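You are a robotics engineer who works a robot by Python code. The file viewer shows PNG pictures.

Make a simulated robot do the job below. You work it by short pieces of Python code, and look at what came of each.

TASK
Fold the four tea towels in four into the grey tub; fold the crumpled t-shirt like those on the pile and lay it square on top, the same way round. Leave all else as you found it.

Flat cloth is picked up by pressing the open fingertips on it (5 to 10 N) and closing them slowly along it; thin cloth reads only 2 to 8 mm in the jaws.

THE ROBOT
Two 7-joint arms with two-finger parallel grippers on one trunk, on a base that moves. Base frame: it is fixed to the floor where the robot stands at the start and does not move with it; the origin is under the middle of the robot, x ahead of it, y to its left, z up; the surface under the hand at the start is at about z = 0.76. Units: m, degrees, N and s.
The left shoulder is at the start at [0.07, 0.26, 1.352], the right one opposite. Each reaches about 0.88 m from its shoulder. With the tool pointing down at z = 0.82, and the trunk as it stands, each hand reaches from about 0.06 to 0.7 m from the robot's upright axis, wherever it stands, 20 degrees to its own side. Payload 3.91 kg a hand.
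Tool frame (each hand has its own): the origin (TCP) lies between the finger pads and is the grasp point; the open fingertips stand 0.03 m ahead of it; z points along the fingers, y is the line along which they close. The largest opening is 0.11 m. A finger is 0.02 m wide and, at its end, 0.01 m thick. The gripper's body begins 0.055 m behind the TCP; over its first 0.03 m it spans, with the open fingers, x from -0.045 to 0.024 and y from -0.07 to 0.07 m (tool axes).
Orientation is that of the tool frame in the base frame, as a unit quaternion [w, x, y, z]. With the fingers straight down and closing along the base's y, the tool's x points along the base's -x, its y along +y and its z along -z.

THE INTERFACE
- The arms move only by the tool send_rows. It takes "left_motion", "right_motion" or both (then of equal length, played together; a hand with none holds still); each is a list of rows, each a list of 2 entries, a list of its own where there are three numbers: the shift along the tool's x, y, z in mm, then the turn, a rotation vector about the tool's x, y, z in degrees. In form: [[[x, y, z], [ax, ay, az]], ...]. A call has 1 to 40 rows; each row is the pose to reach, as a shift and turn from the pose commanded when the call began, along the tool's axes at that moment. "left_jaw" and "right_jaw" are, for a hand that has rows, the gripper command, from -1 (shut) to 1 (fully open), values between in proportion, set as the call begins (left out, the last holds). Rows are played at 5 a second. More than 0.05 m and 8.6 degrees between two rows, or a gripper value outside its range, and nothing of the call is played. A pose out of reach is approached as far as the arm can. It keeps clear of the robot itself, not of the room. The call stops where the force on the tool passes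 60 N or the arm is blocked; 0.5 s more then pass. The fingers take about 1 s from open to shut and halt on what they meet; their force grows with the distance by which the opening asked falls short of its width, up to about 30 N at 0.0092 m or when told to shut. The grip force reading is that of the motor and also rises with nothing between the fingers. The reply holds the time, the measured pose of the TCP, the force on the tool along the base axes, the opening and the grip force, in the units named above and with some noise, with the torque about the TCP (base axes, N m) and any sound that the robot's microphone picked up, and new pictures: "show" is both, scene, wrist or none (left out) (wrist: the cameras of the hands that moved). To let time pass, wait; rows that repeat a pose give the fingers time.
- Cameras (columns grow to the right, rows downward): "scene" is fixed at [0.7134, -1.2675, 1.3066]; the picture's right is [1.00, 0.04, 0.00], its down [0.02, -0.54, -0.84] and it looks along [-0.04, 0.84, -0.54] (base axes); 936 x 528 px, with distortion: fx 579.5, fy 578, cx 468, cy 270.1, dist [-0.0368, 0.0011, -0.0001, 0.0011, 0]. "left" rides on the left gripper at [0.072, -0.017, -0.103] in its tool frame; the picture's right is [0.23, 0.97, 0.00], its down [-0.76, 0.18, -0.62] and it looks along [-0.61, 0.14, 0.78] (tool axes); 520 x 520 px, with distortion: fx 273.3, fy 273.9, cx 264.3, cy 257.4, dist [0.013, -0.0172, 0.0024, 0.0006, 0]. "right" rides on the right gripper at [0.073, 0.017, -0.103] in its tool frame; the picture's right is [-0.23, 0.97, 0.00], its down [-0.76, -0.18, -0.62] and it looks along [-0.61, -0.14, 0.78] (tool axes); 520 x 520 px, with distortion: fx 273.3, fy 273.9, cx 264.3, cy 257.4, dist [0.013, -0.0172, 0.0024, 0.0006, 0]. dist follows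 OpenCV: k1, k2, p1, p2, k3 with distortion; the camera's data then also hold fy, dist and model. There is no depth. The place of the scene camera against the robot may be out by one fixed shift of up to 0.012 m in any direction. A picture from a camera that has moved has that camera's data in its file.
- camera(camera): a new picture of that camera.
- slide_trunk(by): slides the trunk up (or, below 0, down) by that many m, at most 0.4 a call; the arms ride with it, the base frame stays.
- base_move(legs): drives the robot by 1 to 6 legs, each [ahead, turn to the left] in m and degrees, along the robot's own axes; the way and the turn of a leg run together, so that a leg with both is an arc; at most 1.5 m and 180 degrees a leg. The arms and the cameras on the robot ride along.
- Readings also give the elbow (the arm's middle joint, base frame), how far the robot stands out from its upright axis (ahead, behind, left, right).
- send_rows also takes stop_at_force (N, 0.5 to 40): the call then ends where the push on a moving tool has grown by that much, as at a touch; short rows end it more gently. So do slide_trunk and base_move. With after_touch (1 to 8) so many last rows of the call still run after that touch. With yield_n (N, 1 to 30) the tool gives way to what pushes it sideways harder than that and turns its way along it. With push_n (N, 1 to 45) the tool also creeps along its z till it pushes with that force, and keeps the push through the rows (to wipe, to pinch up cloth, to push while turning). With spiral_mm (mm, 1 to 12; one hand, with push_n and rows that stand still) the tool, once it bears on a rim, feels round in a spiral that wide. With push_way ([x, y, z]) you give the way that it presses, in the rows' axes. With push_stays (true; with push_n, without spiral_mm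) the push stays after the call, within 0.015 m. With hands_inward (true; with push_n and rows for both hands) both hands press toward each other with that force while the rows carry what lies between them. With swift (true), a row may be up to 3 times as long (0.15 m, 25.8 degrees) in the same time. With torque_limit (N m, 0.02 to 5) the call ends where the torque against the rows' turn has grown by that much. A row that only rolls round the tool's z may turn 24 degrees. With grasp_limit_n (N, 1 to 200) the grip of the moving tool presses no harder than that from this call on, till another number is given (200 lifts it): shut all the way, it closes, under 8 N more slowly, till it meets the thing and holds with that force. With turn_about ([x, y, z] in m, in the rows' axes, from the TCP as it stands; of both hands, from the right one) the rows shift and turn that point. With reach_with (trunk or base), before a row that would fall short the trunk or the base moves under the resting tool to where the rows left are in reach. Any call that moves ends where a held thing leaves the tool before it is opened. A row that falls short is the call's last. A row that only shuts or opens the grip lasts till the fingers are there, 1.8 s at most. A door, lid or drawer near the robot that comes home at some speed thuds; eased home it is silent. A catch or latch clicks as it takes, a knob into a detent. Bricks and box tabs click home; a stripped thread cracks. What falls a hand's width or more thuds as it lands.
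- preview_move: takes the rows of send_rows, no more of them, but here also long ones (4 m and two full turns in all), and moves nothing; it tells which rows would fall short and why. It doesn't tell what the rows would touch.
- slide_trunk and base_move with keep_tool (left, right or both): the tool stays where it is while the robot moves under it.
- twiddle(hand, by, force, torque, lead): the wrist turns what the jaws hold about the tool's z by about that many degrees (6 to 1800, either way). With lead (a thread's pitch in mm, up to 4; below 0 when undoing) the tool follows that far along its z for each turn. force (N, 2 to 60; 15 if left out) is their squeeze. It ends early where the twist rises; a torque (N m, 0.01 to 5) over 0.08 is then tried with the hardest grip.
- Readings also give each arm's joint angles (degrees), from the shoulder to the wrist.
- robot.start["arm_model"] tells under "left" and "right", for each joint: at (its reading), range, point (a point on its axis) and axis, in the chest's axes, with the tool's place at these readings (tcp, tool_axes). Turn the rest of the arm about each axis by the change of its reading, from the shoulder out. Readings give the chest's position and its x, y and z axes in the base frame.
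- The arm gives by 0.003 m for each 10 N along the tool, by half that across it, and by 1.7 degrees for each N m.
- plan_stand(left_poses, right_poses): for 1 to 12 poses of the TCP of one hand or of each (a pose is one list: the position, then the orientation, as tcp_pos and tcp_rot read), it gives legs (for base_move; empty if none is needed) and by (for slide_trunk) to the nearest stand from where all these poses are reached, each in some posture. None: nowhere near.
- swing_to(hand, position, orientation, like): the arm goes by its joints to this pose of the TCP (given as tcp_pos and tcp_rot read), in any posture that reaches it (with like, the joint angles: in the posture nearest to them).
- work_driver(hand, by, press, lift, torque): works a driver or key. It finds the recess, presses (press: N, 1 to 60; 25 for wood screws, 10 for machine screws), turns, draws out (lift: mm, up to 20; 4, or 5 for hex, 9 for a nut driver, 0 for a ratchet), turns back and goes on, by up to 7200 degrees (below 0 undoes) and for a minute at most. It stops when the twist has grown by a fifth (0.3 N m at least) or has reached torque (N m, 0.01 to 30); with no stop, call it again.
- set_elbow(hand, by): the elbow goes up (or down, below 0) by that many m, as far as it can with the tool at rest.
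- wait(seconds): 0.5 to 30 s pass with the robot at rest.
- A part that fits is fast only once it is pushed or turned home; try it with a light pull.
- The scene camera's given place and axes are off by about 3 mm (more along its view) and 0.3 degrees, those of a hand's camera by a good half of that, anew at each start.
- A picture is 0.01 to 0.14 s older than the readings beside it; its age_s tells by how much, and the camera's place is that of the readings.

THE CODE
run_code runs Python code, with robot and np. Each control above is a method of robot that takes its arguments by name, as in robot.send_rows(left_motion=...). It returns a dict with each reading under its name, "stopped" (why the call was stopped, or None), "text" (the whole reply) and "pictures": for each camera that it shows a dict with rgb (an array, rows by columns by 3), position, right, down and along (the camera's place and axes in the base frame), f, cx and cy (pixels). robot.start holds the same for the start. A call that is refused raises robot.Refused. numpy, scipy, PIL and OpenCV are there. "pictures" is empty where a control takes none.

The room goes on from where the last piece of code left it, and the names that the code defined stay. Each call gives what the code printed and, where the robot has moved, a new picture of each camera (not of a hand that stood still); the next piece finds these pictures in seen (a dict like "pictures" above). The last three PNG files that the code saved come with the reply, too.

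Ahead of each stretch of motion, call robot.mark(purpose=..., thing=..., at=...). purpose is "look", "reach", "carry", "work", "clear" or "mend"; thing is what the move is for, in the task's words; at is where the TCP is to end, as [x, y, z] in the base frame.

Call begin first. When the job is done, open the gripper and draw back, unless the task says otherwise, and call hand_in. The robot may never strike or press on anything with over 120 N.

Request:
begin()

```text
The code runs in /workdir/runs/start0.
t: 0.0
left_tcp_pos: [0.5228, 0.1173, 0.8951]
left_tcp_rot: [0.0, 0.0, 1.0, 0.0]
left_contact_force: [0.0, 0.0, 0.0]
left_wrist_torque: [0.0, 0.0, 0.0]
left_opening: 0.11
left_grasp_force: 0.1
left_joint angles: [21.3, -6.5, -16.3, 86.8, 0.1, -109.1, 17.4]
left_elbow: [0.234, 0.208, 1.013]
right_tcp_pos: [0.5233, -0.2997, 1.0166]
right_tcp_rot: [0.001, 0.001, 1.0, 0.001]
right_contact_force: [0.0, 0.0, 0.0]
right_wrist_torque: [0.0, 0.0, 0.0]
right_opening: 0.11
right_grasp_force: 0.1
right_joint angles: [93.4, 38.6, -110.9, 98.4, -70.9, -0.1, 149.4]
right_elbow: [0.384, -0.473, 1.36]
trunk travel left (down, up): [-0.862, 0.078]
robot x, y, heading: [0.0001, 0.0012, -0.1]
stands out: [0.58, 0.28, 0.32, 0.55]
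chest position: [0.0002, -0.0002, 1.3519]
chest axes: [[1.0, 0.0, -0.0002], [0.0, 1.0, 0.0001], [0.0002, -0.0001, 1.0]]
at 0 s; pictures: scene, right, left
```

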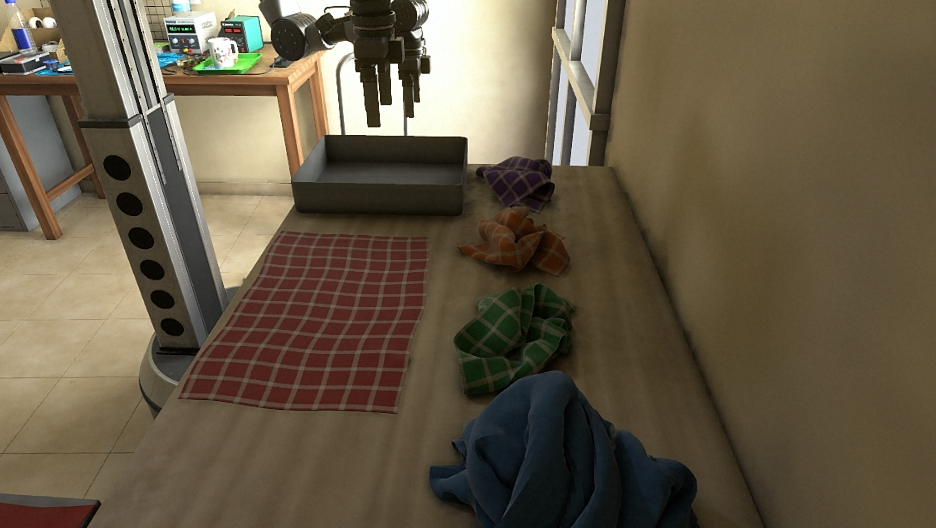

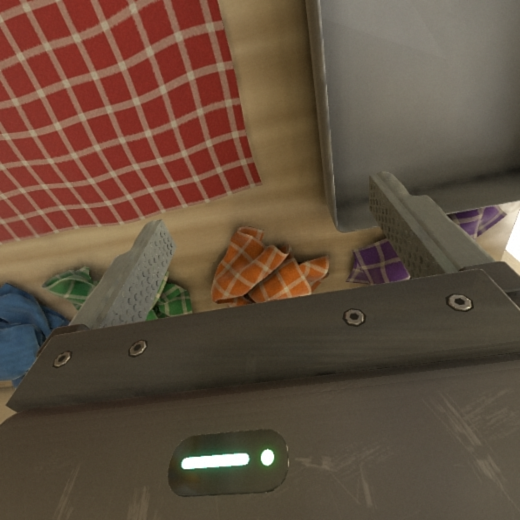

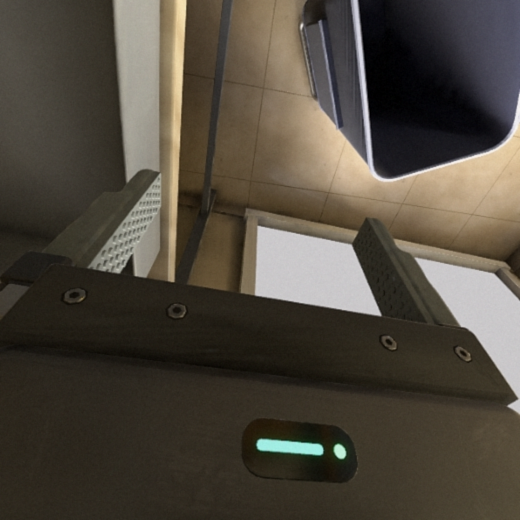

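```python
import numpy as np, cv2, json
from PIL import Image
s=robot.start
print(s.keys())
for k,v in s['pictures'].items():
    print(k,{kk:(vv if kk!='rgb' else vv.shape) for kk,vv in v.items()})
print(s['arm_model'])
print(s['text'])
im=s['pictures']['scene']['rgb']
Image.fromarray(im).resize((1872,1056),Image.LANCZOS).save('scene.png')
print([x for x in dir(robot) if not x.startswith('_')])
```

```text
dict_keys(['stopped', 'text', 't', 'left_tcp_pos', 'left_tcp_rot', 'left_contact_force', 'left_wrist_torque', 'left_opening', 'left_grasp_force', 'left_joint angles', 'left_elbow', 'right_tcp_pos', 'right_tcp_rot', 'right_contact_force', 'right_wrist_torque', 'right_opening', 'right_grasp_force', 'right_joint angles', 'right_elbow', 'trunk travel left (down, up)', 'robot x, y, heading', 'stands out', 'chest position', 'chest axes', 'pictures', 'arm_model'])
scene {'position': array([ 0.7134, -1.2675,  1.3066]), 'right': array([0.999 , 0.0436, 0.    ]), 'down': array([ 0.0237, -0.5434, -0.8391]), 'along': array([-0.0366,  0.8383, -0.544 ]), 'f': 579.5, 'cx': 468.0, 'cy': 270.1, 'fy': 578.0, 'dist': array([-0.0368,  0.0011, -0.0001,  0.0011,  0.    ]), 'model': 'radial', 'age_s': 0.031, 'rgb': (528, 936, 3)}
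right {'position': array([ 0.4514, -0.2842,  1.1195]), 'right': array([0.2277, 0.9737, 0.0031]), 'down': array([ 0.7602, -0.1797,  0.6243]), 'along': array([ 0.6084, -0.1399, -0.7811]), 'f': 273.3, 'cx': 264.3, 'cy': 257.4, 'fy': 273.9, 'dist': array([ 0.013 , -0.0172,  0.0024,  0.0006,  0.    ]), 'model': 'radial', 'age_s': 0.022, 'rgb': (520, 520, 3)}
left {'position': array([0.4495, 0.0995, 0.9977]), 'right': array([-2.272e-01,  9.738e-01, -1.000e-04]), 'down': array([0.7618, 0.1778, 0.6229]), 'along': array([ 0.6067,  0.1414, -0.7823]), 'f': 273.3, 'cx': 264.3, 'cy': 257.4, 'fy': 273.9, 'dist': array([ 0.013 , -0.0172,  0.0024,  0.0006,  0.    ]), 'model': 'radial', 'age_s': 0.022, 'rgb': (520, 520, 3)}
{'left': {'at': [21.3, -6.53, -16.3, 86.84, 0.12, -109.08, 17.39], 'range': [[-66.0, 170.0], [-23.0, 147.0], [-147.0, 147.0], [2.0, 144.0], [-84.0, 84.0], [-115.0, 115.0], [-172.0, 172.0]], 'point': [[0.0698, 0.188, 0.0001], [0.0698, 0.2603, 0.0], [0.1107, 0.2474, -0.105], [0.2337, 0.2086, -0.3385], [0.4525, 0.1395, -0.2919], [0.5225, 0.1176, -0.2665], [0.5225, 0.1176, -0.3215]], 'axis': [[0.0, -1.0, 0.0001], [0.9316, 0.0001, 0.3634], [-0.361, 0.1138, 0.9256], [-0.3012, -0.9536, -0.0002], [-0.3118, 0.0983, 0.945], [-0.2993, -0.9542, 0.0005], [0.0001, 0.0004, 1.0]], 'slides': [False, False, False, False, False, False, False], 'tcp': [0.5224, 0.1175, -0.4565], 'tool_axes': [[-1.0, 0.0004, 0.0001], [0.0004, 1.0, -0.0004], [-0.0001, -0.0004, -1.0]]}, 'right': {'at': [93.41, 38.56, -110.85, 98.4, -70.92, -0.08, 149.4], 'range': [[-66.0, 170.0], [-23.0, 147.0], [-147.0, 147.0], [2.0, 144.0], [-84.0, 84.0], [-115.0, 115.0], [-172.0, 172.0]], 'point': [[0.0698, -0.1876, 0.0001], [0.0698, -0.26, 0.0001], [0.1584, -0.3307, 0.0054], [0.3838, -0.4731, 0.0079], [0.5224, -0.3001, -0.0674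], [0.5225, -0.2998, -0.1449], [0.5226, -0.2997, -0.1999]], 'axis': [[0.0, -1.0, 0.0001], [0.0596, -0.0001, -0.9982], [0.7806, -0.6233, 0.0467], [0.1657, 0.2785, 0.946], [0.8602, -0.5099, -0.0006], [0.5099, 0.8602, 0.003], [0.0023, 0.0021, -1.0]], 'slides': [False, False, False, False, False, False, False], 'tcp': [0.5229, -0.2994, -0.3349], 'tool_axes': [[-1.0, 0.0009, -0.0023], [0.0009, 1.0, 0.0021], [0.0023, 0.0021, -1.0]]}}
t: 0.0
left_tcp_pos: [0.5228, 0.1173, 0.8951]
left_tcp_rot: [0.0, 0.0, 1.0, 0.0]
left_contact_force: [0.0, 0.0, 0.0]
left_wrist_torque: [0.0, 0.0, 0.0]
left_opening: 0.11
left_grasp_force: 0.1
left_joint angles: [21.3, -6.5, -16.3, 86.8, 0.1, -109.1, 17.4]
left_elbow: [0.234, 0.208, 1.013]
right_tcp_pos: [0.5233, -0.2997, 1.0166]
right_tcp_rot: [0.001, 0.001, 1.0, 0.001]
right_contact_force: [0.0, 0.0, 0.0]
right_wrist_torque: [0.0, 0.0, 0.0]
right_opening: 0.11
right_grasp_force: 0.1
right_joint angles: [93.4, 38.6, -110.9, 98.4, -70.9, -0.1, 149.4]
right_elbow: [0.384, -0.473, 1.36]
trunk travel left (down, up): [-0.862, 0.078]
robot x, y, heading: [0.0001, 0.0012, -0.1]
stands out: [0.58, 0.28, 0.32, 0.55]
chest position: [0.0002, -0.0002, 1.3519]
chest axes: [[1.0, 0.0, -0.0002], [0.0, 1.0, 0.0001], [0.0002, -0.0001, 1.0]]
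['Refused', 'start']
at 0 s; pictures: scene.png
```

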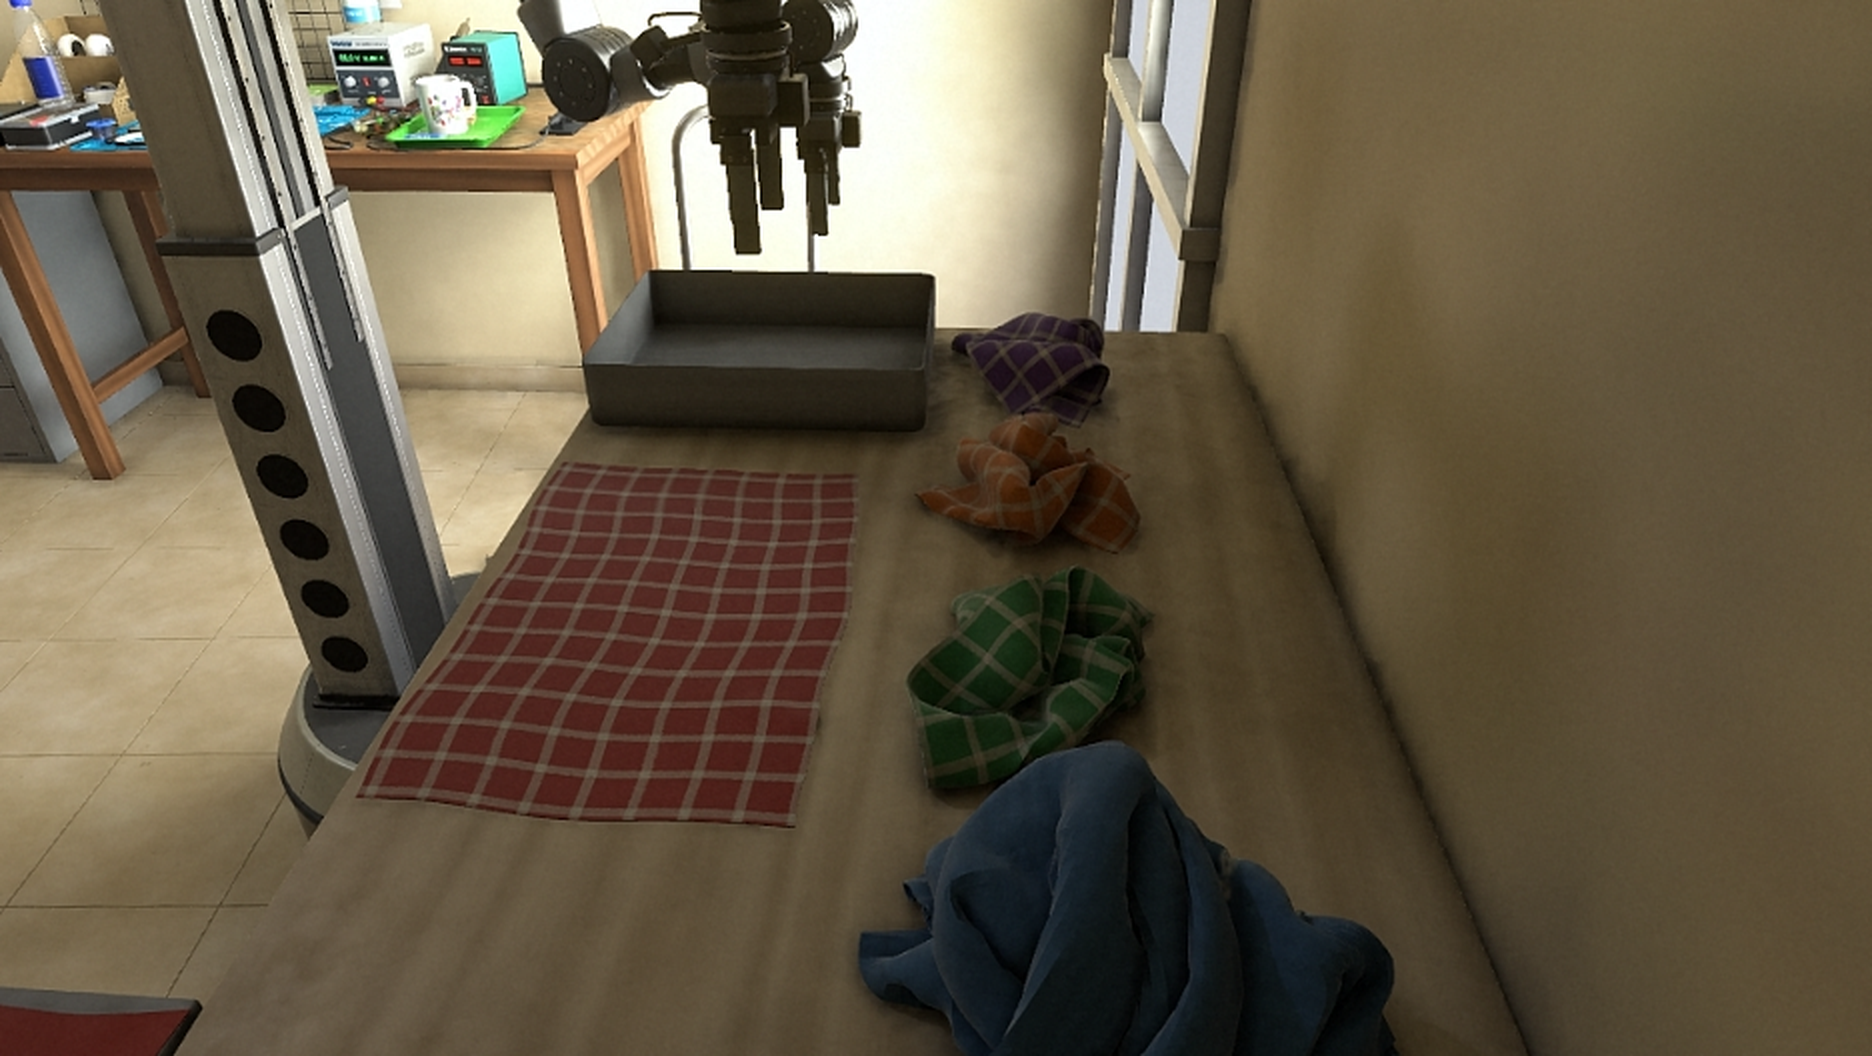

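```python
from scipy.spatial.transform import Rotation as Rot, Slerp
def Kd(p):
    return np.array([[p['f'],0,p['cx']],[0,p['fy'],p['cy']],[0,0,1.]]), np.array(p['dist'],float)
def Rc(p): return np.array([p['right'],p['down'],p['along']],float)
def ray(p,u,v):
    K,d=Kd(p)
    x=cv2.undistortPoints(np.array([[[u,v]]],float),K,d)[0,0]
    r=Rc(p).T@np.array([x[0],x[1],1.]); return r/np.linalg.norm(r)
def px2w(p,u,v,z=0.76):
    r=ray(p,u,v); o=np.array(p['position']); return o+r*(z-o[2])/r[2]
def proj(p,P):
    P=np.atleast_2d(np.array(P,float)); K,d=Kd(p)
    c=(P-np.array(p['position']))@Rc(p).T
    x=c[:,0]/c[:,2]; y=c[:,1]/c[:,2]; r2=x*x+y*y
    k=1+d[0]*r2+d[1]*r2*r2+d[4]*r2**3
    xd=x*k+2*d[2]*x*y+d[3]*(r2+2*x*x); yd=y*k+d[2]*(r2+2*y*y)+2*d[3]*x*y
    uv=np.stack([K[0,0]*xd+K[0,2],K[1,1]*yd+K[1,2]],1)
    uv[(c[:,2]<=0.01)|(r2>3.0)]=-1e4
    return uv
def tri(obs):
    A=np.zeros((3,3));b=np.zeros(3);L=[]
    for p,u,v in obs:
        r=ray(p,u,v);M=np.eye(3)-np.outer(r,r);o=np.array(p['position']);A+=M;b+=M@o;L.append((M,o))
    X=np.linalg.solve(A,b)
    return X,[round(float(np.linalg.norm(M@(X-o))),4) for M,o in L]
def ortho(p,xr=(0.1,1.2),yr=(-1.3,0.2),z=0.76,res=0.001,grid=0.1,gain=1.0,name=None):
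    # top view: picture up = +x, picture left = +y
    xs=np.arange(xr[1],xr[0],-res); ys=np.arange(yr[1],yr[0],-res)
    X,Y=np.meshgrid(xs,ys,indexing='ij')
    uv=proj(p,np.stack([X.ravel(),Y.ravel(),np.full(X.size,z)],1)).astype(np.float32)
    o=cv2.remap(p['rgb'],uv[:,0].reshape(X.shape),uv[:,1].reshape(X.shape),cv2.INTER_CUBIC)
    if gain!=1.0: o=(255*(o/255.)**(1/gain)).astype(np.uint8)
    o=np.ascontiguousarray(o)
    if grid:
        ov=o.copy()
        for x in np.arange(np.ceil(xr[0]/grid)*grid,xr[1],grid):
            r=int(round((xr[1]-x)/res)); cv2.line(ov,(0,r),(o.shape[1],r),(0,255,255),1)
        for y in np.arange(np.ceil(yr[0]/grid)*grid,yr[1],grid):
            c=int(round((yr[1]-y)/res)); cv2.line(ov,(c,0),(c,o.shape[0]),(0,255,255),1)
        o=cv2.addWeighted(ov,0.35,o,0.65,0)
        for x in np.arange(np.ceil(xr[0]/grid)*grid,xr[1],grid):
            r=int(round((xr[1]-x)/res)); cv2.putText(o,'%.2f'%x,(2,r-2),0,0.45,(255,255,0),1)
        for y in np.arange(np.ceil(yr[0]/grid)*grid,yr[1],grid):
            c=int(round((yr[1]-y)/res)); cv2.putText(o,'%.2f'%y,(c+2,14),0,0.45,(255,255,0),1)
    if name: Image.fromarray(o).save(name)
    return o
def crop(p,box,sc=4,gain=1.5,name='crop.png'):
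    im=p['rgb'][box[1]:box[3],box[0]:box[2]]
    im=cv2.resize(im,None,fx=sc,fy=sc,interpolation=cv2.INTER_CUBIC)
    im=(255*(im/255.)**(1/gain)).astype(np.uint8)
    st=20 if sc>=4 else 50
    for u in range(-(-box[0]//st)*st,box[2],st):
        c=int((u-box[0]+.5)*sc); cv2.line(im,(c,0),(c,8),(255,255,0),1); cv2.putText(im,str(u),(c+2,20),0,0.4,(255,255,0),1)
    for v in range(-(-box[1]//st)*st,box[3],st):
        r=int((v-box[1]+.5)*sc); cv2.line(im,(0,r),(8,r),(255,255,0),1); cv2.putText(im,str(v),(10,r+4),0,0.4,(255,255,0),1)
    if name: Image.fromarray(im).save(name)
    return im
S0=robot.start['pictures']
ortho(S0['scene'],gain=1.5,name='o1.png')
ortho(S0['right'],gain=1.3,name='o2.png')
for n,(u,v) in dict(r1=(179,398),r2=(397,413),r3=(429,237),r4=(281,231),tubA=(297,212),tubB=(462,215),tab1=(612,167),tab2=(765,527),tab3=(88,527),tab4=(296,205)).items():
    print(n,px2w(S0['scene'],u,v).round(3))
print(tri([(S0['scene'],429,237),(S0['right'],261,183)]))
```

```text
r1 [ 0.313 -0.749  0.76 ]
r2 [ 0.602 -0.76   0.76 ]
r3 [ 0.597 -0.312  0.76 ]
r4 [ 0.307 -0.301  0.76 ]
tubA [ 0.315 -0.22   0.76 ]
tubB [ 0.655 -0.219  0.76 ]
tab1 [1.002 0.046 0.76 ]
tab2 [ 1.006 -0.903  0.76 ]
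tab3 [ 0.301 -0.937  0.76 ]
tab4 [ 0.303 -0.188  0.76 ]
(array([ 0.59913442, -0.32256532,  0.76604843]), [0.0005, 0.0005])
at 0 s; pictures: o1.png, o2.png
```

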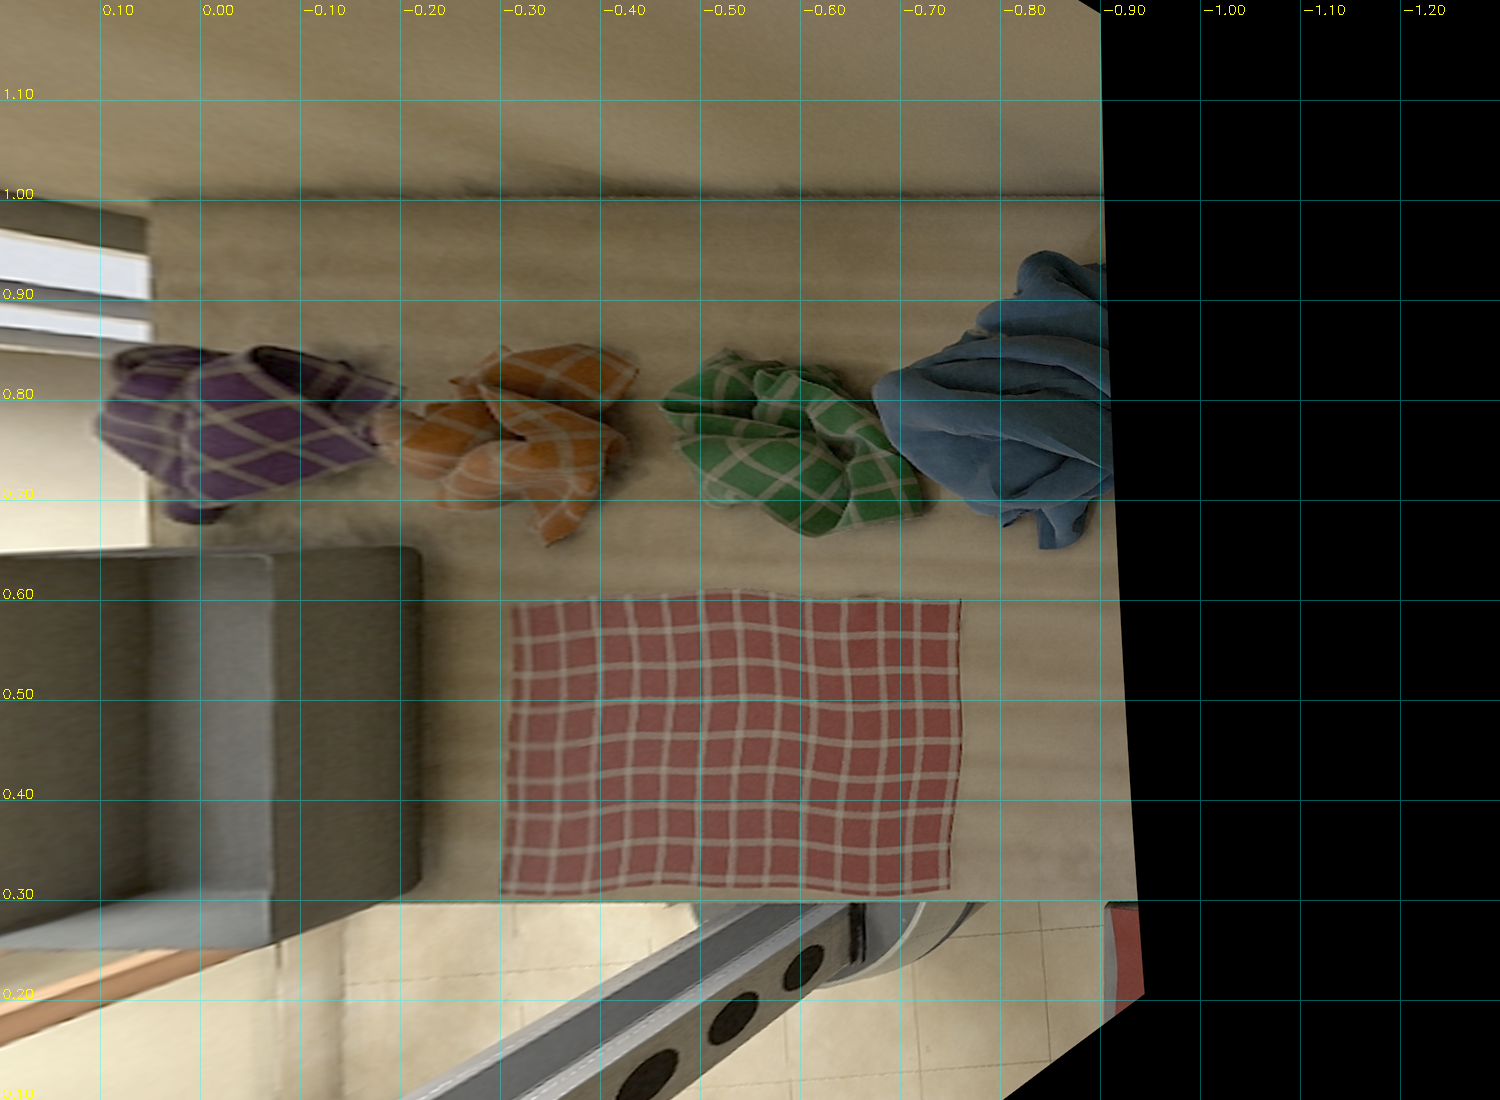

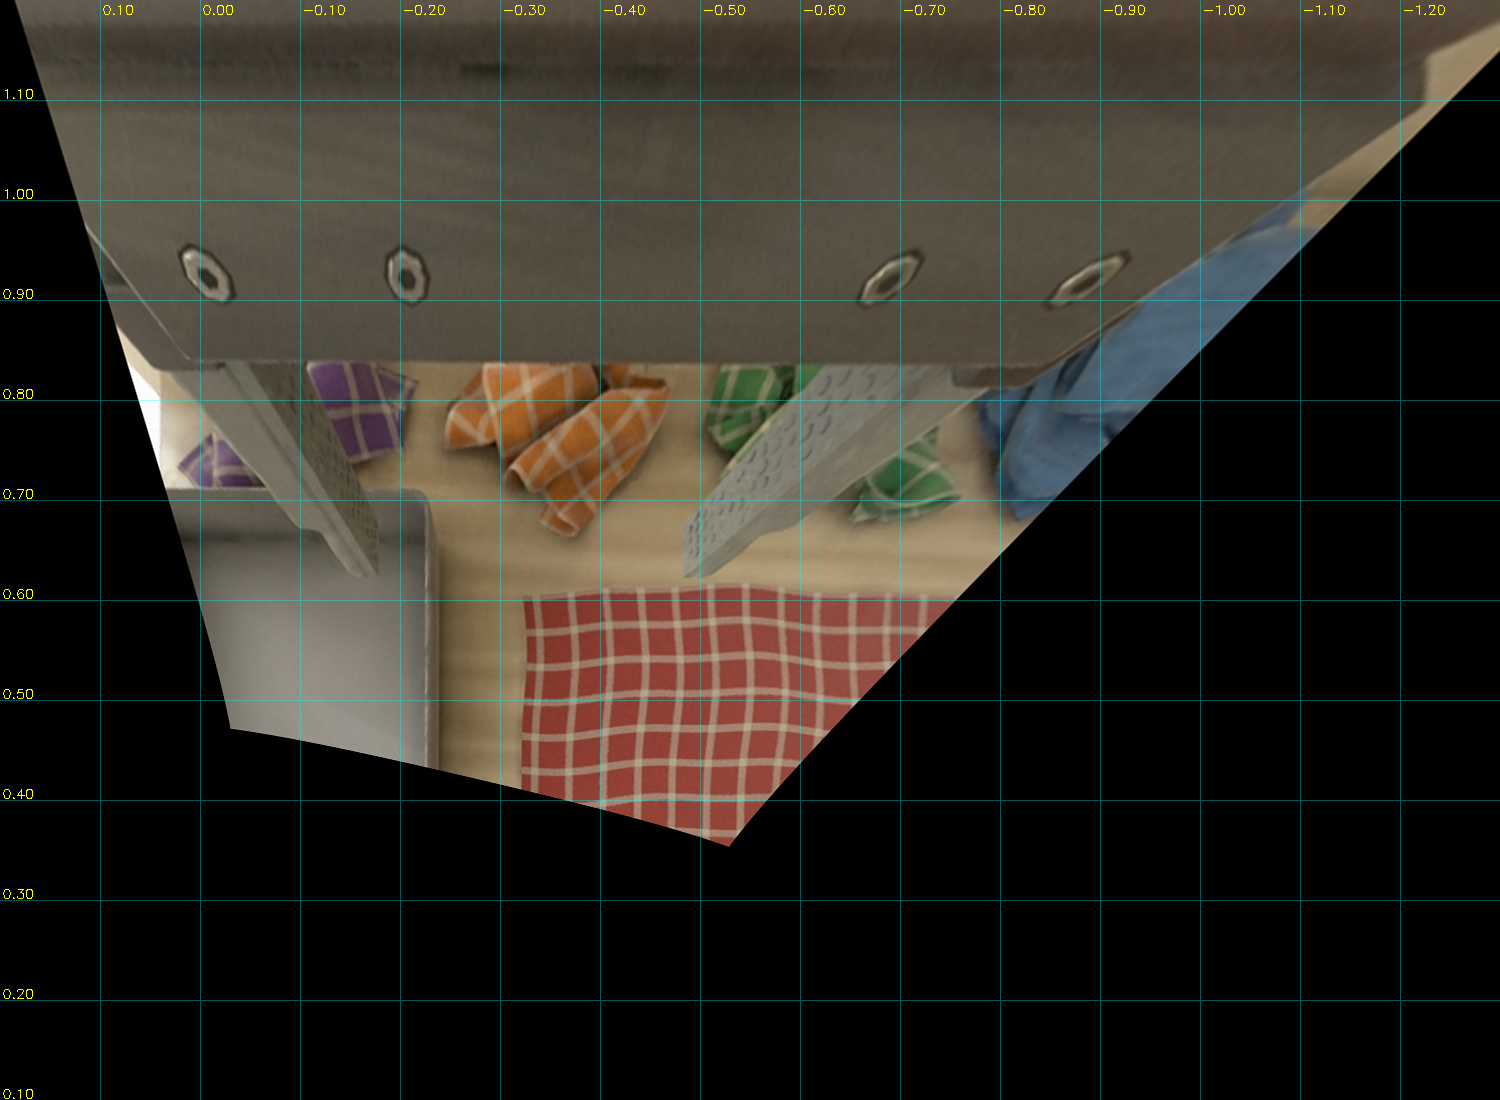

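```python
crop(S0['scene'],(0,440,200,528),6,1.5,'c1.png')
crop(S0['scene'],(420,130,720,528),3,1.7,'c2.png')
crop(S0['scene'],(60,100,330,440),3,1.4,'c3.png')
for z in (0.3,0.45,0.6,0.76,0.9): print(z,px2w(S0['scene'],100,501,z).round(3),px2w(S0['scene'],0,494,z).round(3))
print(robot.plan_stand(left_poses=[[0.32,-0.32,0.79,0,0,1,0],[0.58,-0.32,0.79,0,0,1,0]],right_poses=[[0.32,-0.74,0.79,0,0,1,0],[0.58,-0.74,0.79,0,0,1,0]]))
```

```text
0.3 [-0.055 -0.601  0.3  ] [-0.273 -0.599  0.3  ]
0.45 [ 0.06 -0.7   0.45] [-0.126 -0.699  0.45 ]
0.6 [ 0.174 -0.799  0.6  ] [ 0.021 -0.798  0.6  ]
0.76 [ 0.296 -0.905  0.76 ] [ 0.178 -0.905  0.76 ]
0.9 [ 0.403 -0.998  0.9  ] [ 0.315 -0.998  0.9  ]
{'stopped': None, 'text': 'legs: [[0.0, -53.1], [0.375, 0.0], [0.0, 53.1]]\nby: 0.0', 'legs': [[0.0, -53.1], [0.375, 0.0], [0.0, 53.1]], 'by': 0.0, 'pictures': {}}
at 0 s; pictures: scene, c1.png, c2.png, c3.png
```

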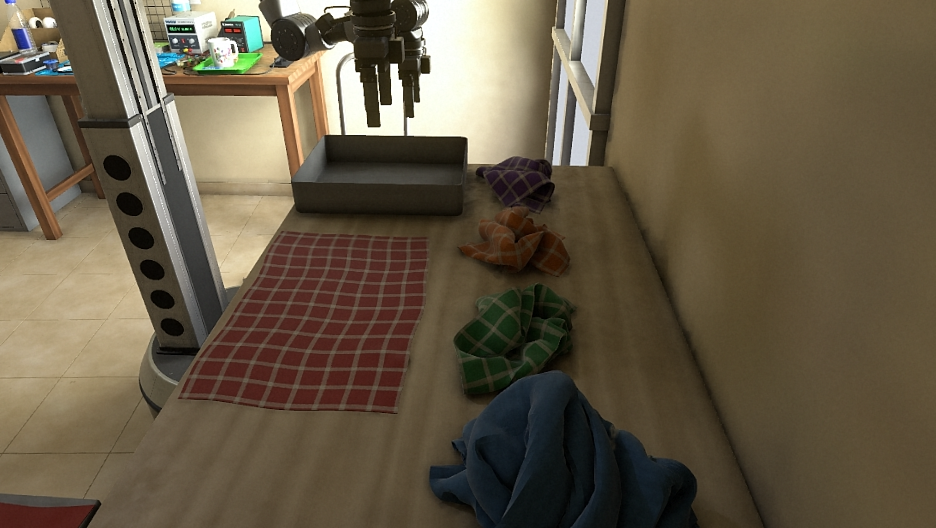

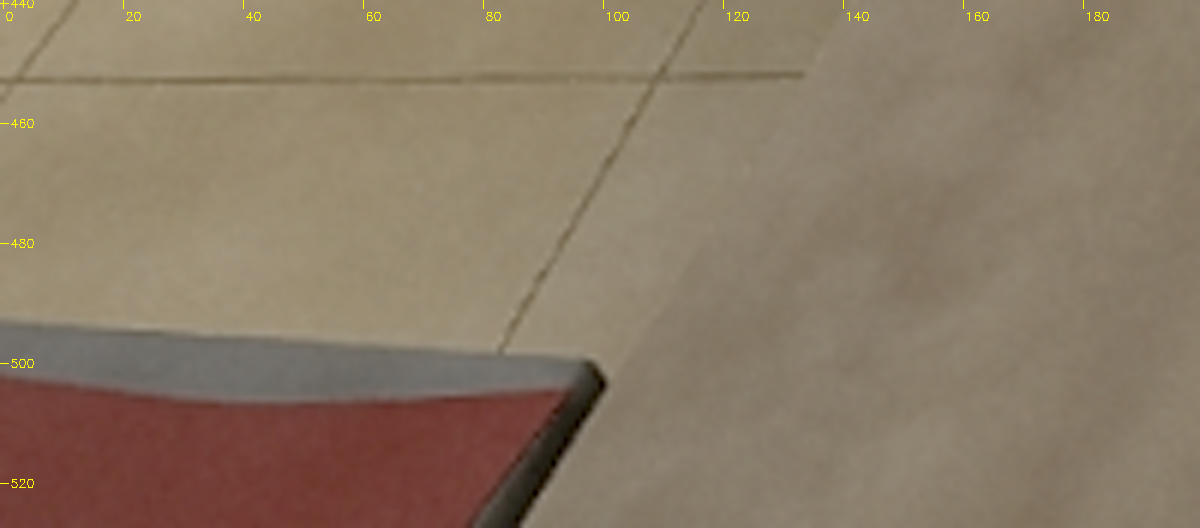

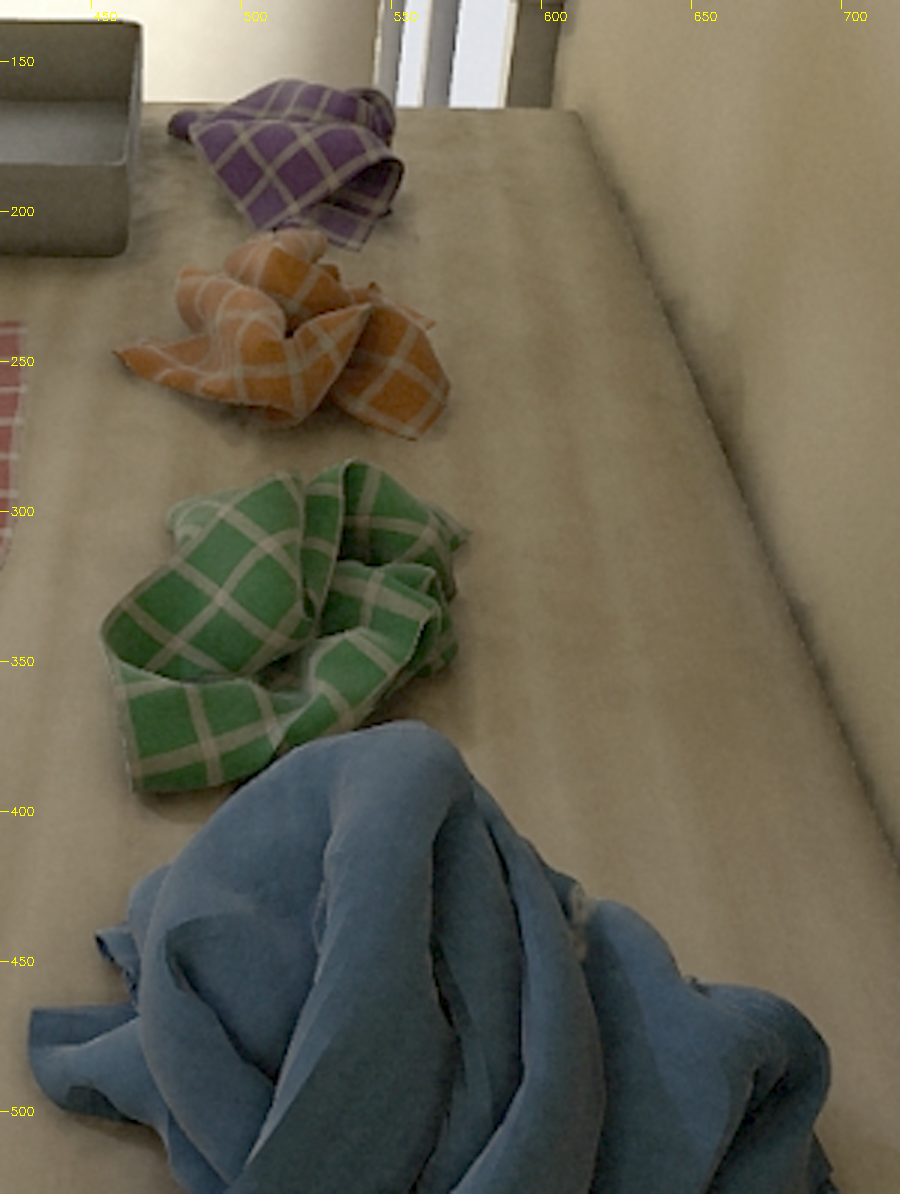

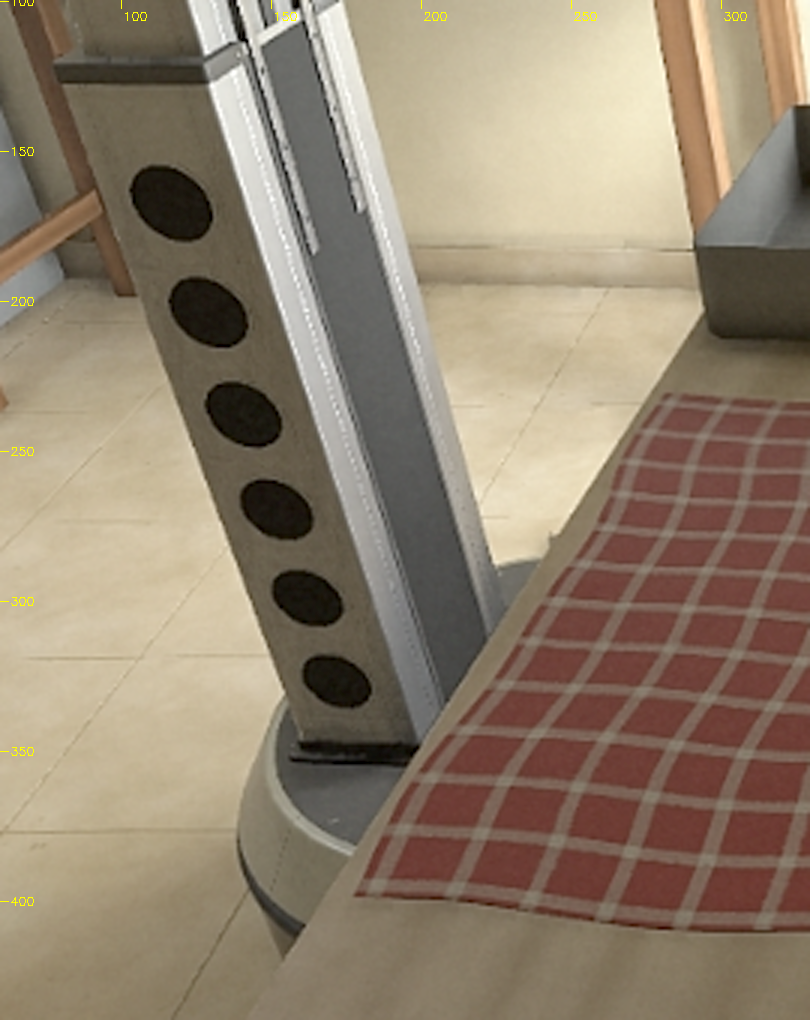

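```python
RD=np.diag([-1.,1,-1])
def ori(yaw=0,tilt=0,roll=0,spin=0):
    # yaw about vertical; tilt>0: fingers lean toward the (yawed) +x; roll>0: fingers lean toward (yawed) +y; spin about the tool's own z
    return Rot.from_matrix((Rot.from_euler('z',yaw,degrees=True)*Rot.from_euler('y',-tilt,degrees=True)*Rot.from_euler('x',roll,degrees=True)).as_matrix()@RD)*Rot.from_euler('z',spin,degrees=True)
def q2R(q): return Rot.from_quat([q[1],q[2],q[3],q[0]])
def R2q(R):
    q=R.as_quat(); return [float(q[3]),float(q[0]),float(q[1]),float(q[2])]
ST=dict(robot.start); CMD={}
def sync(hands=('left','right')):
    for h in hands: CMD[h]=(np.array(ST[h+'_tcp_pos'],float),q2R(ST[h+'_tcp_rot']))
sync()
def upd(r):
    for k,v in r.items():
        if k not in('pictures',): ST[k]=v
    return r
def rep(r=None):
    r=r or ST
    print('t',r['t'],'stopped',r['stopped'],'base',r.get('robot x, y, heading'),'chest z',r['chest position'][2])
    for h in('left','right'):
        print(' ',h,np.round(r[h+'_tcp_pos'],4),'z',q2R(r[h+'_tcp_rot']).as_matrix()[:,2].round(2),'F',r[h+'_contact_force'],'open',r[h+'_opening'],'g',r[h+'_grasp_force'],'q',r[h+'_joint angles'],'el',r[h+'_elbow'])
from scipy.interpolate import PchipInterpolator
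def dense(p0,R0,wps,blend=0.04):
    P=[np.array(p0,float)];Rs=[R0]
    for w in wps:
        P.append(np.array(w[0],float) if w[0] is not None else P[-1]); Rs.append(w[1] if len(w)>1 and w[1] is not None else Rs[-1])
    return np.array(P),Rot.concatenate(Rs)
def plan(L=None,R=None,v=0.04,w=7.5,n=None,smooth=True,ease=True):
    H={h:dense(*CMD[h],W) for h,W in(('left',L),('right',R)) if W}
    ks={len(P) for P,_ in H.values()}
    def seg(P,Rs): return np.maximum(np.maximum(np.linalg.norm(np.diff(P,axis=0),axis=1)/v,np.degrees((Rs[:-1].inv()*Rs[1:]).magnitude())/w),1e-3)
    D={h:seg(*H[h]) for h in H}
    if len(ks)==1:
        d=np.max(list(D.values()),axis=0); D={h:d for h in H}
    T=max(d.sum() for d in D.values())
    N=n or max(1,int(np.ceil(T+(1.5 if ease and T>1.5 else 0))))
    while True:
        wt=np.ones(N)
        if ease and N>=4: wt[0]=.5;wt[-1]=.4;wt[1]=.9;wt[-2]=.8
        s=np.cumsum(wt)/wt.sum(); out={};ok=True
        for h,(P,Rs) in H.items():
            t=np.r_[0,np.cumsum(D[h])];t/=t[-1]
            s2=np.clip(s,0,1)
            pp=PchipInterpolator(t,P)(s2) if smooth and len(P)>2 else np.stack([np.interp(s2,t,P[:,i]) for i in range(3)],1)
            rr=Slerp(t,Rs)(s2); out[h]=(pp,rr)
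            a=np.linalg.norm(np.diff(np.vstack([P[0],pp]),axis=0),axis=1).max()
            ra=Rot.concatenate([Rs[0]]+list(rr)); b=np.degrees((ra[:-1].inv()*ra[1:]).magnitude()).max()
            if a>0.0495 or b>8.5: ok=False
        if ok: return out
        N+=1
def torows(h,pp,rr):
    p0,R0=CMD[h]
    return [[(R0.inv().apply(p-p0)*1000).round(2).tolist(),np.degrees((R0.inv()*r).as_rotvec()).round(3).tolist()] for p,r in zip(pp,rr)]
def jaw(o): return float(np.clip(o/0.055-1,-1,1))
def play(out,lj=None,rj=None,hold=0,quiet=False,**kw):
    N=len(next(iter(out.values()))[0]); nch=-(-(N+hold)//40); step=-(-N//nch)
    for i in range(0,N,step):
        a=dict(kw)
        for h,(pp,rr) in out.items():
            rows=torows(h,pp[i:i+step],rr[i:i+step])
            if i+step>=N: rows+=[rows[-1]]*hold
            a[h+'_motion']=rows
        if lj is not None and 'left' in out: a['left_jaw']=jaw(lj)
        if rj is not None and 'right' in out: a['right_jaw']=jaw(rj)
        r=upd(robot.send_rows(**a))
        for h,(pp,rr) in out.items():
            j=min(i+step,N)-1; CMD[h]=(pp[j].copy(),rr[j])
            e=np.array(r[h+'_tcp_pos'])-pp[j]; ea=np.degrees((q2R(r[h+'_tcp_rot']).inv()*rr[j]).magnitude())
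            if r['stopped'] or 'push_n' in kw or np.linalg.norm(e)>0.006 or ea>3:
                if 'push_n' not in kw and 'stop_at_force' not in kw: print('!!',h,'off',e.round(4),round(ea,1))
                CMD[h]=(np.array(r[h+'_tcp_pos'],float),rr[j] if ea<2.5 else q2R(r[h+'_tcp_rot']))
        if r['stopped']: break
    if not quiet: rep(r)
    extra=[l for l in r['text'].split('\n') if not l.startswith(('t:','left_','right_','trunk travel','robot x','stands out','chest '))]
    if extra: print('  >>',extra)
    return r
def move(L=None,R=None,lj=None,rj=None,v=0.04,w=7.5,n=None,smooth=True,ease=True,**kw):
    return play(plan(L,R,v,w,n,smooth,ease),lj,rj,**kw)
def prev(L=None,R=None,**kw):
    out=plan(L,R,**kw); a={}
    for h,(pp,rr) in out.items():
        idx=np.unique(np.linspace(0,len(pp)-1,min(40,len(pp))).round().astype(int))
        a[h+'_motion']=torows(h,pp[idx],rr[idx])
    r=robot.preview_move(**a); print('preview',len(pp),'rows:',r['text']); return r
def cam(c):
    r=robot.camera(camera=c); return r['pictures'][c]
def mark(p,t,at): robot.mark(purpose=p,thing=t,at=[float(x) for x in at])
# own forward kinematics
AM=robot.start['arm_model']
def fk(h,q,full=False):
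    m=AM[h];Rm=np.eye(3);t=np.zeros(3);pts=[]
    for i in range(7):
        a=np.array(m['axis'][i]);p=np.array(m['point'][i]);pts.append(Rm@p+t)
        Ri=Rot.from_rotvec(a/np.linalg.norm(a)*np.radians(q[i]-m['at'][i])).as_matrix()
        t=t+Rm@(p-Ri@p);Rm=Rm@Ri
    P=Rm@np.array(m['tcp'])+t;Rt=Rm@np.array(m['tool_axes']).T
    return (P,Rt,np.array(pts)) if full else (P,Rt)
print(fk('left',[0,0,0,0,0,0,0],True)); print(fk('right',[0,0,0,0,0,0,0],True))
prev(L=[([0.45,0.2,1.12],ori(0,20))],R=[([0.45,-0.2,1.12],ori(0,20))])
p=S0['scene']
for uv in [(158,352),(197,353),(82,125),(128,126),(139,385),(245,280)]:
    r=ray(p,*uv);o=p['position']
    print(uv,[(o+r*(y-o[1])/r[1]).round(3) for y in(-0.1,0.0,0.1)])
```

```text
(array([ 0.06977399,  0.26027092, -0.87805761]), array([[-1.00000008e+00, -6.10161511e-06,  1.03928871e-04],
       [-6.14224943e-06,  1.00000016e+00, -6.15699605e-06],
       [-1.03768833e-04, -6.11763068e-06, -1.00000008e+00]]), array([[ 6.98000000e-02,  1.88000000e-01,  1.00000000e-04],
       [ 6.97663012e-02,  2.60300001e-01,  6.33700475e-06],
       [ 6.97299298e-02,  2.60297790e-01, -1.13414202e-01],
       [ 1.00753912e-01,  2.60268184e-01, -3.78356086e-01],
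       [ 6.98071222e-02,  2.60261504e-01, -6.10438196e-01],
       [ 6.98420630e-02,  2.60295483e-01, -6.88057573e-01],
       [ 6.98464433e-02,  2.60317783e-01, -7.43057568e-01]]))
(array([ 0.06981644, -0.26006637, -0.8777297 ]), array([[-1.00000304e+00, -1.17778531e-04, -3.57067826e-05],
       [-1.22604256e-04,  1.00000259e+00, -1.25499953e-04],
       [ 3.38321142e-05, -1.27565456e-04, -1.00000484e+00]]), array([[ 6.98000000e-02, -1.87600000e-01,  1.00000000e-04],
       [ 6.97927728e-02, -2.59999999e-01,  1.07670639e-04],
       [ 6.98093271e-02, -2.59970199e-01, -1.13367167e-01],
       [ 1.00832050e-01, -2.60056094e-01, -3.78181731e-01],
       [ 6.97925303e-02, -2.59997974e-01, -6.10228267e-01],
       [ 6.98188507e-02, -2.60085865e-01, -6.87728858e-01],
       [ 6.98317789e-02, -2.60065921e-01, -7.42729035e-01]]))
preview 8 rows: left hand would fall short: row 2, 3, 4, 5, 6, 7, 8 (row 2: the arm would meet the robot's body; short by 0.021 m and 2.0 degrees; another posture of the arm reaches the last pose; with reach_with the robot looks for a place from which the rows are in reach)
right hand would fall short: row 5, 6, 7, 8 (row 5: joint 5, 7 at its end (1 is at the shoulder); short by 0.014 m and 2.0 degrees; another posture of the arm reaches the last pose; with reach_with the robot looks for a place from which the rows are in reach)
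(158, 352) [array([-0.198, -0.1  ,  0.254]), array([-0.276,  0.   ,  0.163]), array([-0.354,  0.1  ,  0.073])]
(197, 353) [array([-0.085, -0.1  ,  0.255]), array([-0.153,  0.   ,  0.165]), array([-0.222,  0.1  ,  0.075])]
(82, 125) [array([-0.177, -0.1  ,  0.901]), array([-0.253,  0.   ,  0.867]), array([-0.329,  0.1  ,  0.832])]
(128, 126) [array([-0.072, -0.1  ,  0.899]), array([-0.139,  0.   ,  0.865]), array([-0.207,  0.1  ,  0.83 ])]
(139, 385) [array([-0.296, -0.1  ,  0.123]), array([-0.382,  0.   ,  0.021]), array([-0.468,  0.1  , -0.08 ])]
(245, 280) [array([ 0.105, -0.1  ,  0.504]), array([0.053, 0.   , 0.435]), array([0.001, 0.1  , 0.366])]
at 0 s; pictures: scene
```

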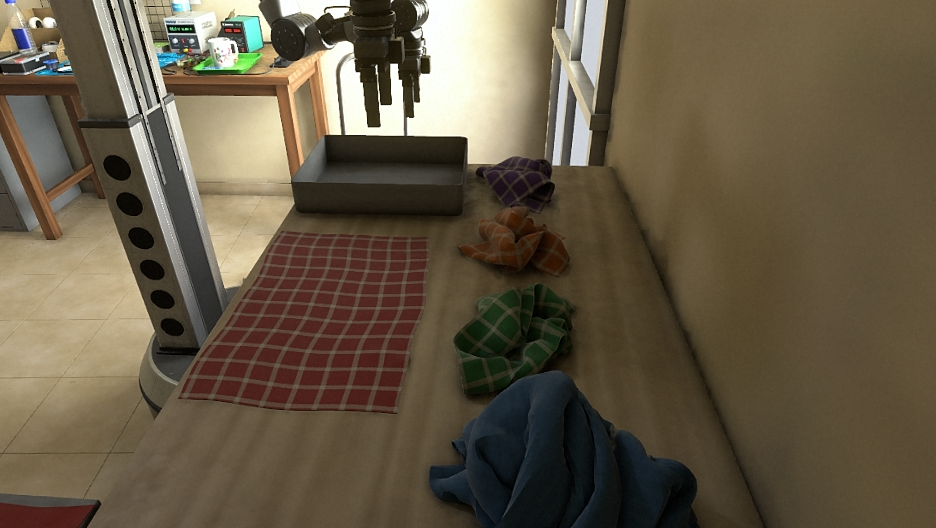

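```python
from scipy.optimize import least_squares
LIM=np.array(AM['left']['range'])
def _ax(a,th):
    K=np.array([[0,-a[2],a[1]],[a[2],0,-a[0]],[-a[1],a[0],0]]);return np.eye(3)+np.sin(th)*K+(1-np.cos(th))*K@K
_A={h:np.array(AM[h]['axis'])/np.linalg.norm(AM[h]['axis'],axis=1)[:,None] for h in AM}
def fkj(h,q):
    m=AM[h];Rm=np.eye(3);t=np.zeros(3);pts=[];axs=[]
    for i in range(7):
        a=_A[h][i];p=np.array(m['point'][i]);pts.append(Rm@p+t);axs.append(Rm@a)
        Ri=_ax(a,np.radians(q[i]-m['at'][i]));t=t+Rm@(p-Ri@p);Rm=Rm@Ri
    P=Rm@np.array(m['tcp'])+t;Rt=Rm@np.array(m['tool_axes']).T;pts=np.array(pts);axs=np.array(axs)
    J=np.vstack([np.cross(axs,P-pts).T,axs.T])
    return P,Rt,pts,J
def ik(h,P,Rr,q0,it=120,center=0.15):
    q=np.array(q0,float);Rt=Rr.as_matrix();mid=LIM.mean(1);hw=(LIM[:,1]-LIM[:,0])/2
    for k in range(it):
        p,Rm,pts,J=fkj(h,q)
        e=np.r_[P-p,0.2*Rot.from_matrix(Rt@Rm.T).as_rotvec()];Jw=J.copy();Jw[3:]*=0.2
        Ji=Jw.T@np.linalg.inv(Jw@Jw.T+1e-4*np.eye(6))
        u=(q-mid)/hw; g=-center*u**5*(1 if k<it-15 else 0)
        dq=Ji@e+(np.eye(7)-Ji@Jw)@g
        dq*=min(1,0.3/max(np.abs(dq).max(),1e-9))
        q=np.clip(q+np.degrees(dq),LIM[:,0]+1,LIM[:,1]-1)
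    p,Rm,pts,J=fkj(h,q)
    err=np.linalg.norm(P-p)+0.2*Rot.from_matrix(Rt@Rm.T).magnitude()
    return q,err,np.minimum(q-LIM[:,0],LIM[:,1]-q).min(),pts[3]
rng=np.random.default_rng(0)
def iks(h,P,Rr,n=12):
    out=[]
    for i in range(n):
        q,e,m,el=ik(h,np.array(P),Rr,rng.uniform(LIM[:,0]*0.6,LIM[:,1]*0.7),it=80)
        if e<0.002 and not any(np.abs(q-o[0]).max()<20 for o in out): out.append((q,m,el))
    return sorted(out,key=lambda o:-o[1])
for P,o in [([0.2,0.2,0.79],(0,0)),([0.45,0.2,0.79],(0,0)),([0.62,0.1,0.79],(0,0)),([0.45,0.2,1.12],(0,20)),([0.35,0.2,1.2],(0,20)),([0.35,0.0,0.79],(0,0)),([0.35,0.2,0.79],(-90,0)),([0.35,0.2,0.79],(90,0))]:
    print(P,o)
    for q,m,el in iks('left',np.array(P)-[0,0,1.352],ori(*o)): print('    ',q.round(0),round(m),el.round(2))
```

```text
[0.2, 0.2, 0.79] (0, 0)
     [-19.  22. -46. 120.  46. -91.   4.] 24 [-0.03  0.38 -0.35]
     [-30.   3.  -7. 120. -32. -91.  39.] 24 [-0.09  0.28 -0.34]
[0.45, 0.2, 0.79] (0, 0)
     [  7.  -0. -14.  89.  16. -96.  -2.] 19 [ 0.15  0.25 -0.37]
     [  9.   1. -20.  87.  38. -96. -18.] 19 [ 0.16  0.26 -0.37]
     [ 50.  26. -83.  81. -71. -33. 137.] 13 [ 0.34  0.4  -0.23]
[0.62, 0.1, 0.79] (0, 0)
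     [ 46.  -9. -16.  24. -16. -70.  33.] 14 [ 0.36  0.19 -0.24]
[0.45, 0.2, 1.12] (0, 20)
[0.35, 0.2, 1.2] (0, 20)
[0.35, 0.0, 0.79] (0, 0)
     [  8.  -4. -55.  87.  41. -96.  14.] 19 [ 0.14  0.21 -0.37]
     [ 11.  -6. -61.  82.  66. -97.  -5.] 17 [ 0.16  0.19 -0.36]
     [  4.  -7. -33.  88. -32. -96.  65.] 16 [ 0.12  0.2  -0.37]
[0.35, 0.2, 0.79] (-90, 0)
     [  53.   30. -101.  101.  -65.  -37.   66.] 19 [ 0.34  0.42 -0.21]
     [ -8.  -3.  -2. 105. -24. -97. -64.] 18 [ 0.05  0.24 -0.38]
[0.35, 0.2, 0.79] (90, 0)
     [  54.   30. -103.  101.  -64.  -36. -114.] 20 [ 0.34  0.42 -0.21]
     [ -8.   3. -15. 105.   7. -97.  98.] 18 [ 0.05  0.27 -0.38]
     [ -8.  -4.   1. 104. -31. -98. 120.] 17 [ 0.05  0.23 -0.38]
     [ -5.   8. -27. 104.  36. -98.  82.] 17 [ 0.07  0.3  -0.38]
at 0 s; pictures: none, as the robot has not moved
```

```python
for tilt in (0,20,40,60,90):
    print('tilt',tilt,' x:',[0.1,0.2,0.3,0.4,0.5,0.6,0.7,0.8])
    for z in (1.5,1.4,1.3,1.2,1.1,1.0,0.9,0.79):
        row=[]
        for x in (0.1,0.2,0.3,0.4,0.5,0.6,0.7,0.8):
            q,e,m,el=ik('left',np.array([x,0.2,z-1.42]),ori(0,tilt),[10,5,-15,90,0,-80,10],it=45)
            row.append('   .     ' if e>0.003 else '%4d/%4d'%(q[5],q[4]))
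        print('  %.2f'%z,' '.join(row))
```

```text
tilt 0  x: [0.1, 0.2, 0.3, 0.4, 0.5, 0.6, 0.7, 0.8]
  1.50    .         .         .         .         .         .         .         .     
  1.40    .         .         .         .         .         .         .         .     
  1.30    .         .         .         .         .         .         .         .     
  1.20    .         .         .         .         .         .         .         .     
  1.10    .         .         .         .         .         .      -107/   0    .     
  1.00    .         .         .         .         .      -108/   2  -89/  -6    .     
  0.90  -88/  -9  -97/   9 -103/   9 -104/   7 -100/   2  -91/  -5    .         .     
  0.79  -70/  11  -78/   2  -83/   0  -84/  -3  -79/  -6  -56/   0    .         .     
tilt 20  x: [0.1, 0.2, 0.3, 0.4, 0.5, 0.6, 0.7, 0.8]
  1.50    .         .         .         .         .         .         .         .     
  1.40    .         .         .         .         .         .         .       -96/  -2
  1.30    .         .         .         .         .         .         .       -96/  -3
  1.20    .         .         .         .         .         .      -110/   4  -88/  -5
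  1.10    .         .         .         .         .      -109/   7  -97/   0  -73/  -6
  1.00    .         .      -101/   0 -102/   7 -100/   7  -93/   0  -82/  -5    .     
  0.90 -103/ -61  -88/ -41  -81/  11  -83/   6  -82/   0  -76/  -5  -62/  -6    .     
  0.79  -45/  50  -55/  36  -61/  16  -63/   4  -61/  -2  -53/  -4    .         .     
tilt 40  x: [0.1, 0.2, 0.3, 0.4, 0.5, 0.6, 0.7, 0.8]
  1.50    .         .         .         .         .         .         .       -97/   0
  1.40    .         .         .         .         .         .         .       -95/   0
  1.30    .         .         .         .         .         .      -106/   6  -89/  -3
  1.20    .         .         .         .         .      -106/   8  -94/   2  -78/  -5
  1.10    .         .         .         .       -96/   5  -90/   5  -80/  -2  -65/  -5
  1.00    .         .       -99/ -58  -85/ -19  -78/  18  -73/   3  -64/  -2  -47/  -3
  0.90  -20/  63  -34/  58  -48/  52  -57/  40  -59/  17  -55/   5  -46/   0    .     
  0.79  -15/  54  -26/  47  -34/  36  -38/  24  -38/  14  -33/   6    .         .     
tilt 60  x: [0.1, 0.2, 0.3, 0.4, 0.5, 0.6, 0.7, 0.8]
  1.50    .         .         .         .         .         .      -105/   6  -87/  -1
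  1.40    .         .         .         .         .      -114/   9  -98/   5  -81/  -2
  1.30    .         .         .         .         .      -100/   6  -87/   2  -72/  -3
  1.20    .         .         .         .       -94/ -14  -84/   6  -73/   3  -60/   0
  1.10    .         .         .         .       -61/  59  -66/  32  -58/  10  -46/   3
  1.00    6/  67  -10/  61  -27/  54  -40/  51  -48/  42  -48/  24  -42/  12  -28/   6
  0.90    7/  62   -5/  57  -18/  50  -26/  42  -31/  32  -30/  21  -22/  13    .     
  0.79   15/  55    4/  49   -3/  41   -9/  34  -10/  26   -5/  19    .         .     
tilt 90  x: [0.1, 0.2, 0.3, 0.4, 0.5, 0.6, 0.7, 0.8]
  1.50    .         .         .         .         .       -91/  -5  -74/   2  -57/   4
  1.40    .         .         .         .         .       -86/ -50  -66/  28  -49/  12
  1.30    .         .         .         .         .       -53/  53  -49/  32  -37/  18
  1.20    .         .         .         .       -34/  47  -37/  43  -33/  32  -23/  20
  1.10   40/  67   23/  59    5/  53   -8/  49  -17/  45  -20/  38  -16/  29   -6/  22
  1.00   41/  64   27/  59   14/  53    4/  47   -1/  40   -3/  35    1/  28   25/  12
  0.90   51/  59   37/  55   26/  50   19/  44   15/  40   17/  34   35/  16    .     
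  0.79   80/  42   62/  47   50/  45   46/  40   51/  24    .         .         .
at 0 s; pictures: none, as the robot has not moved
```

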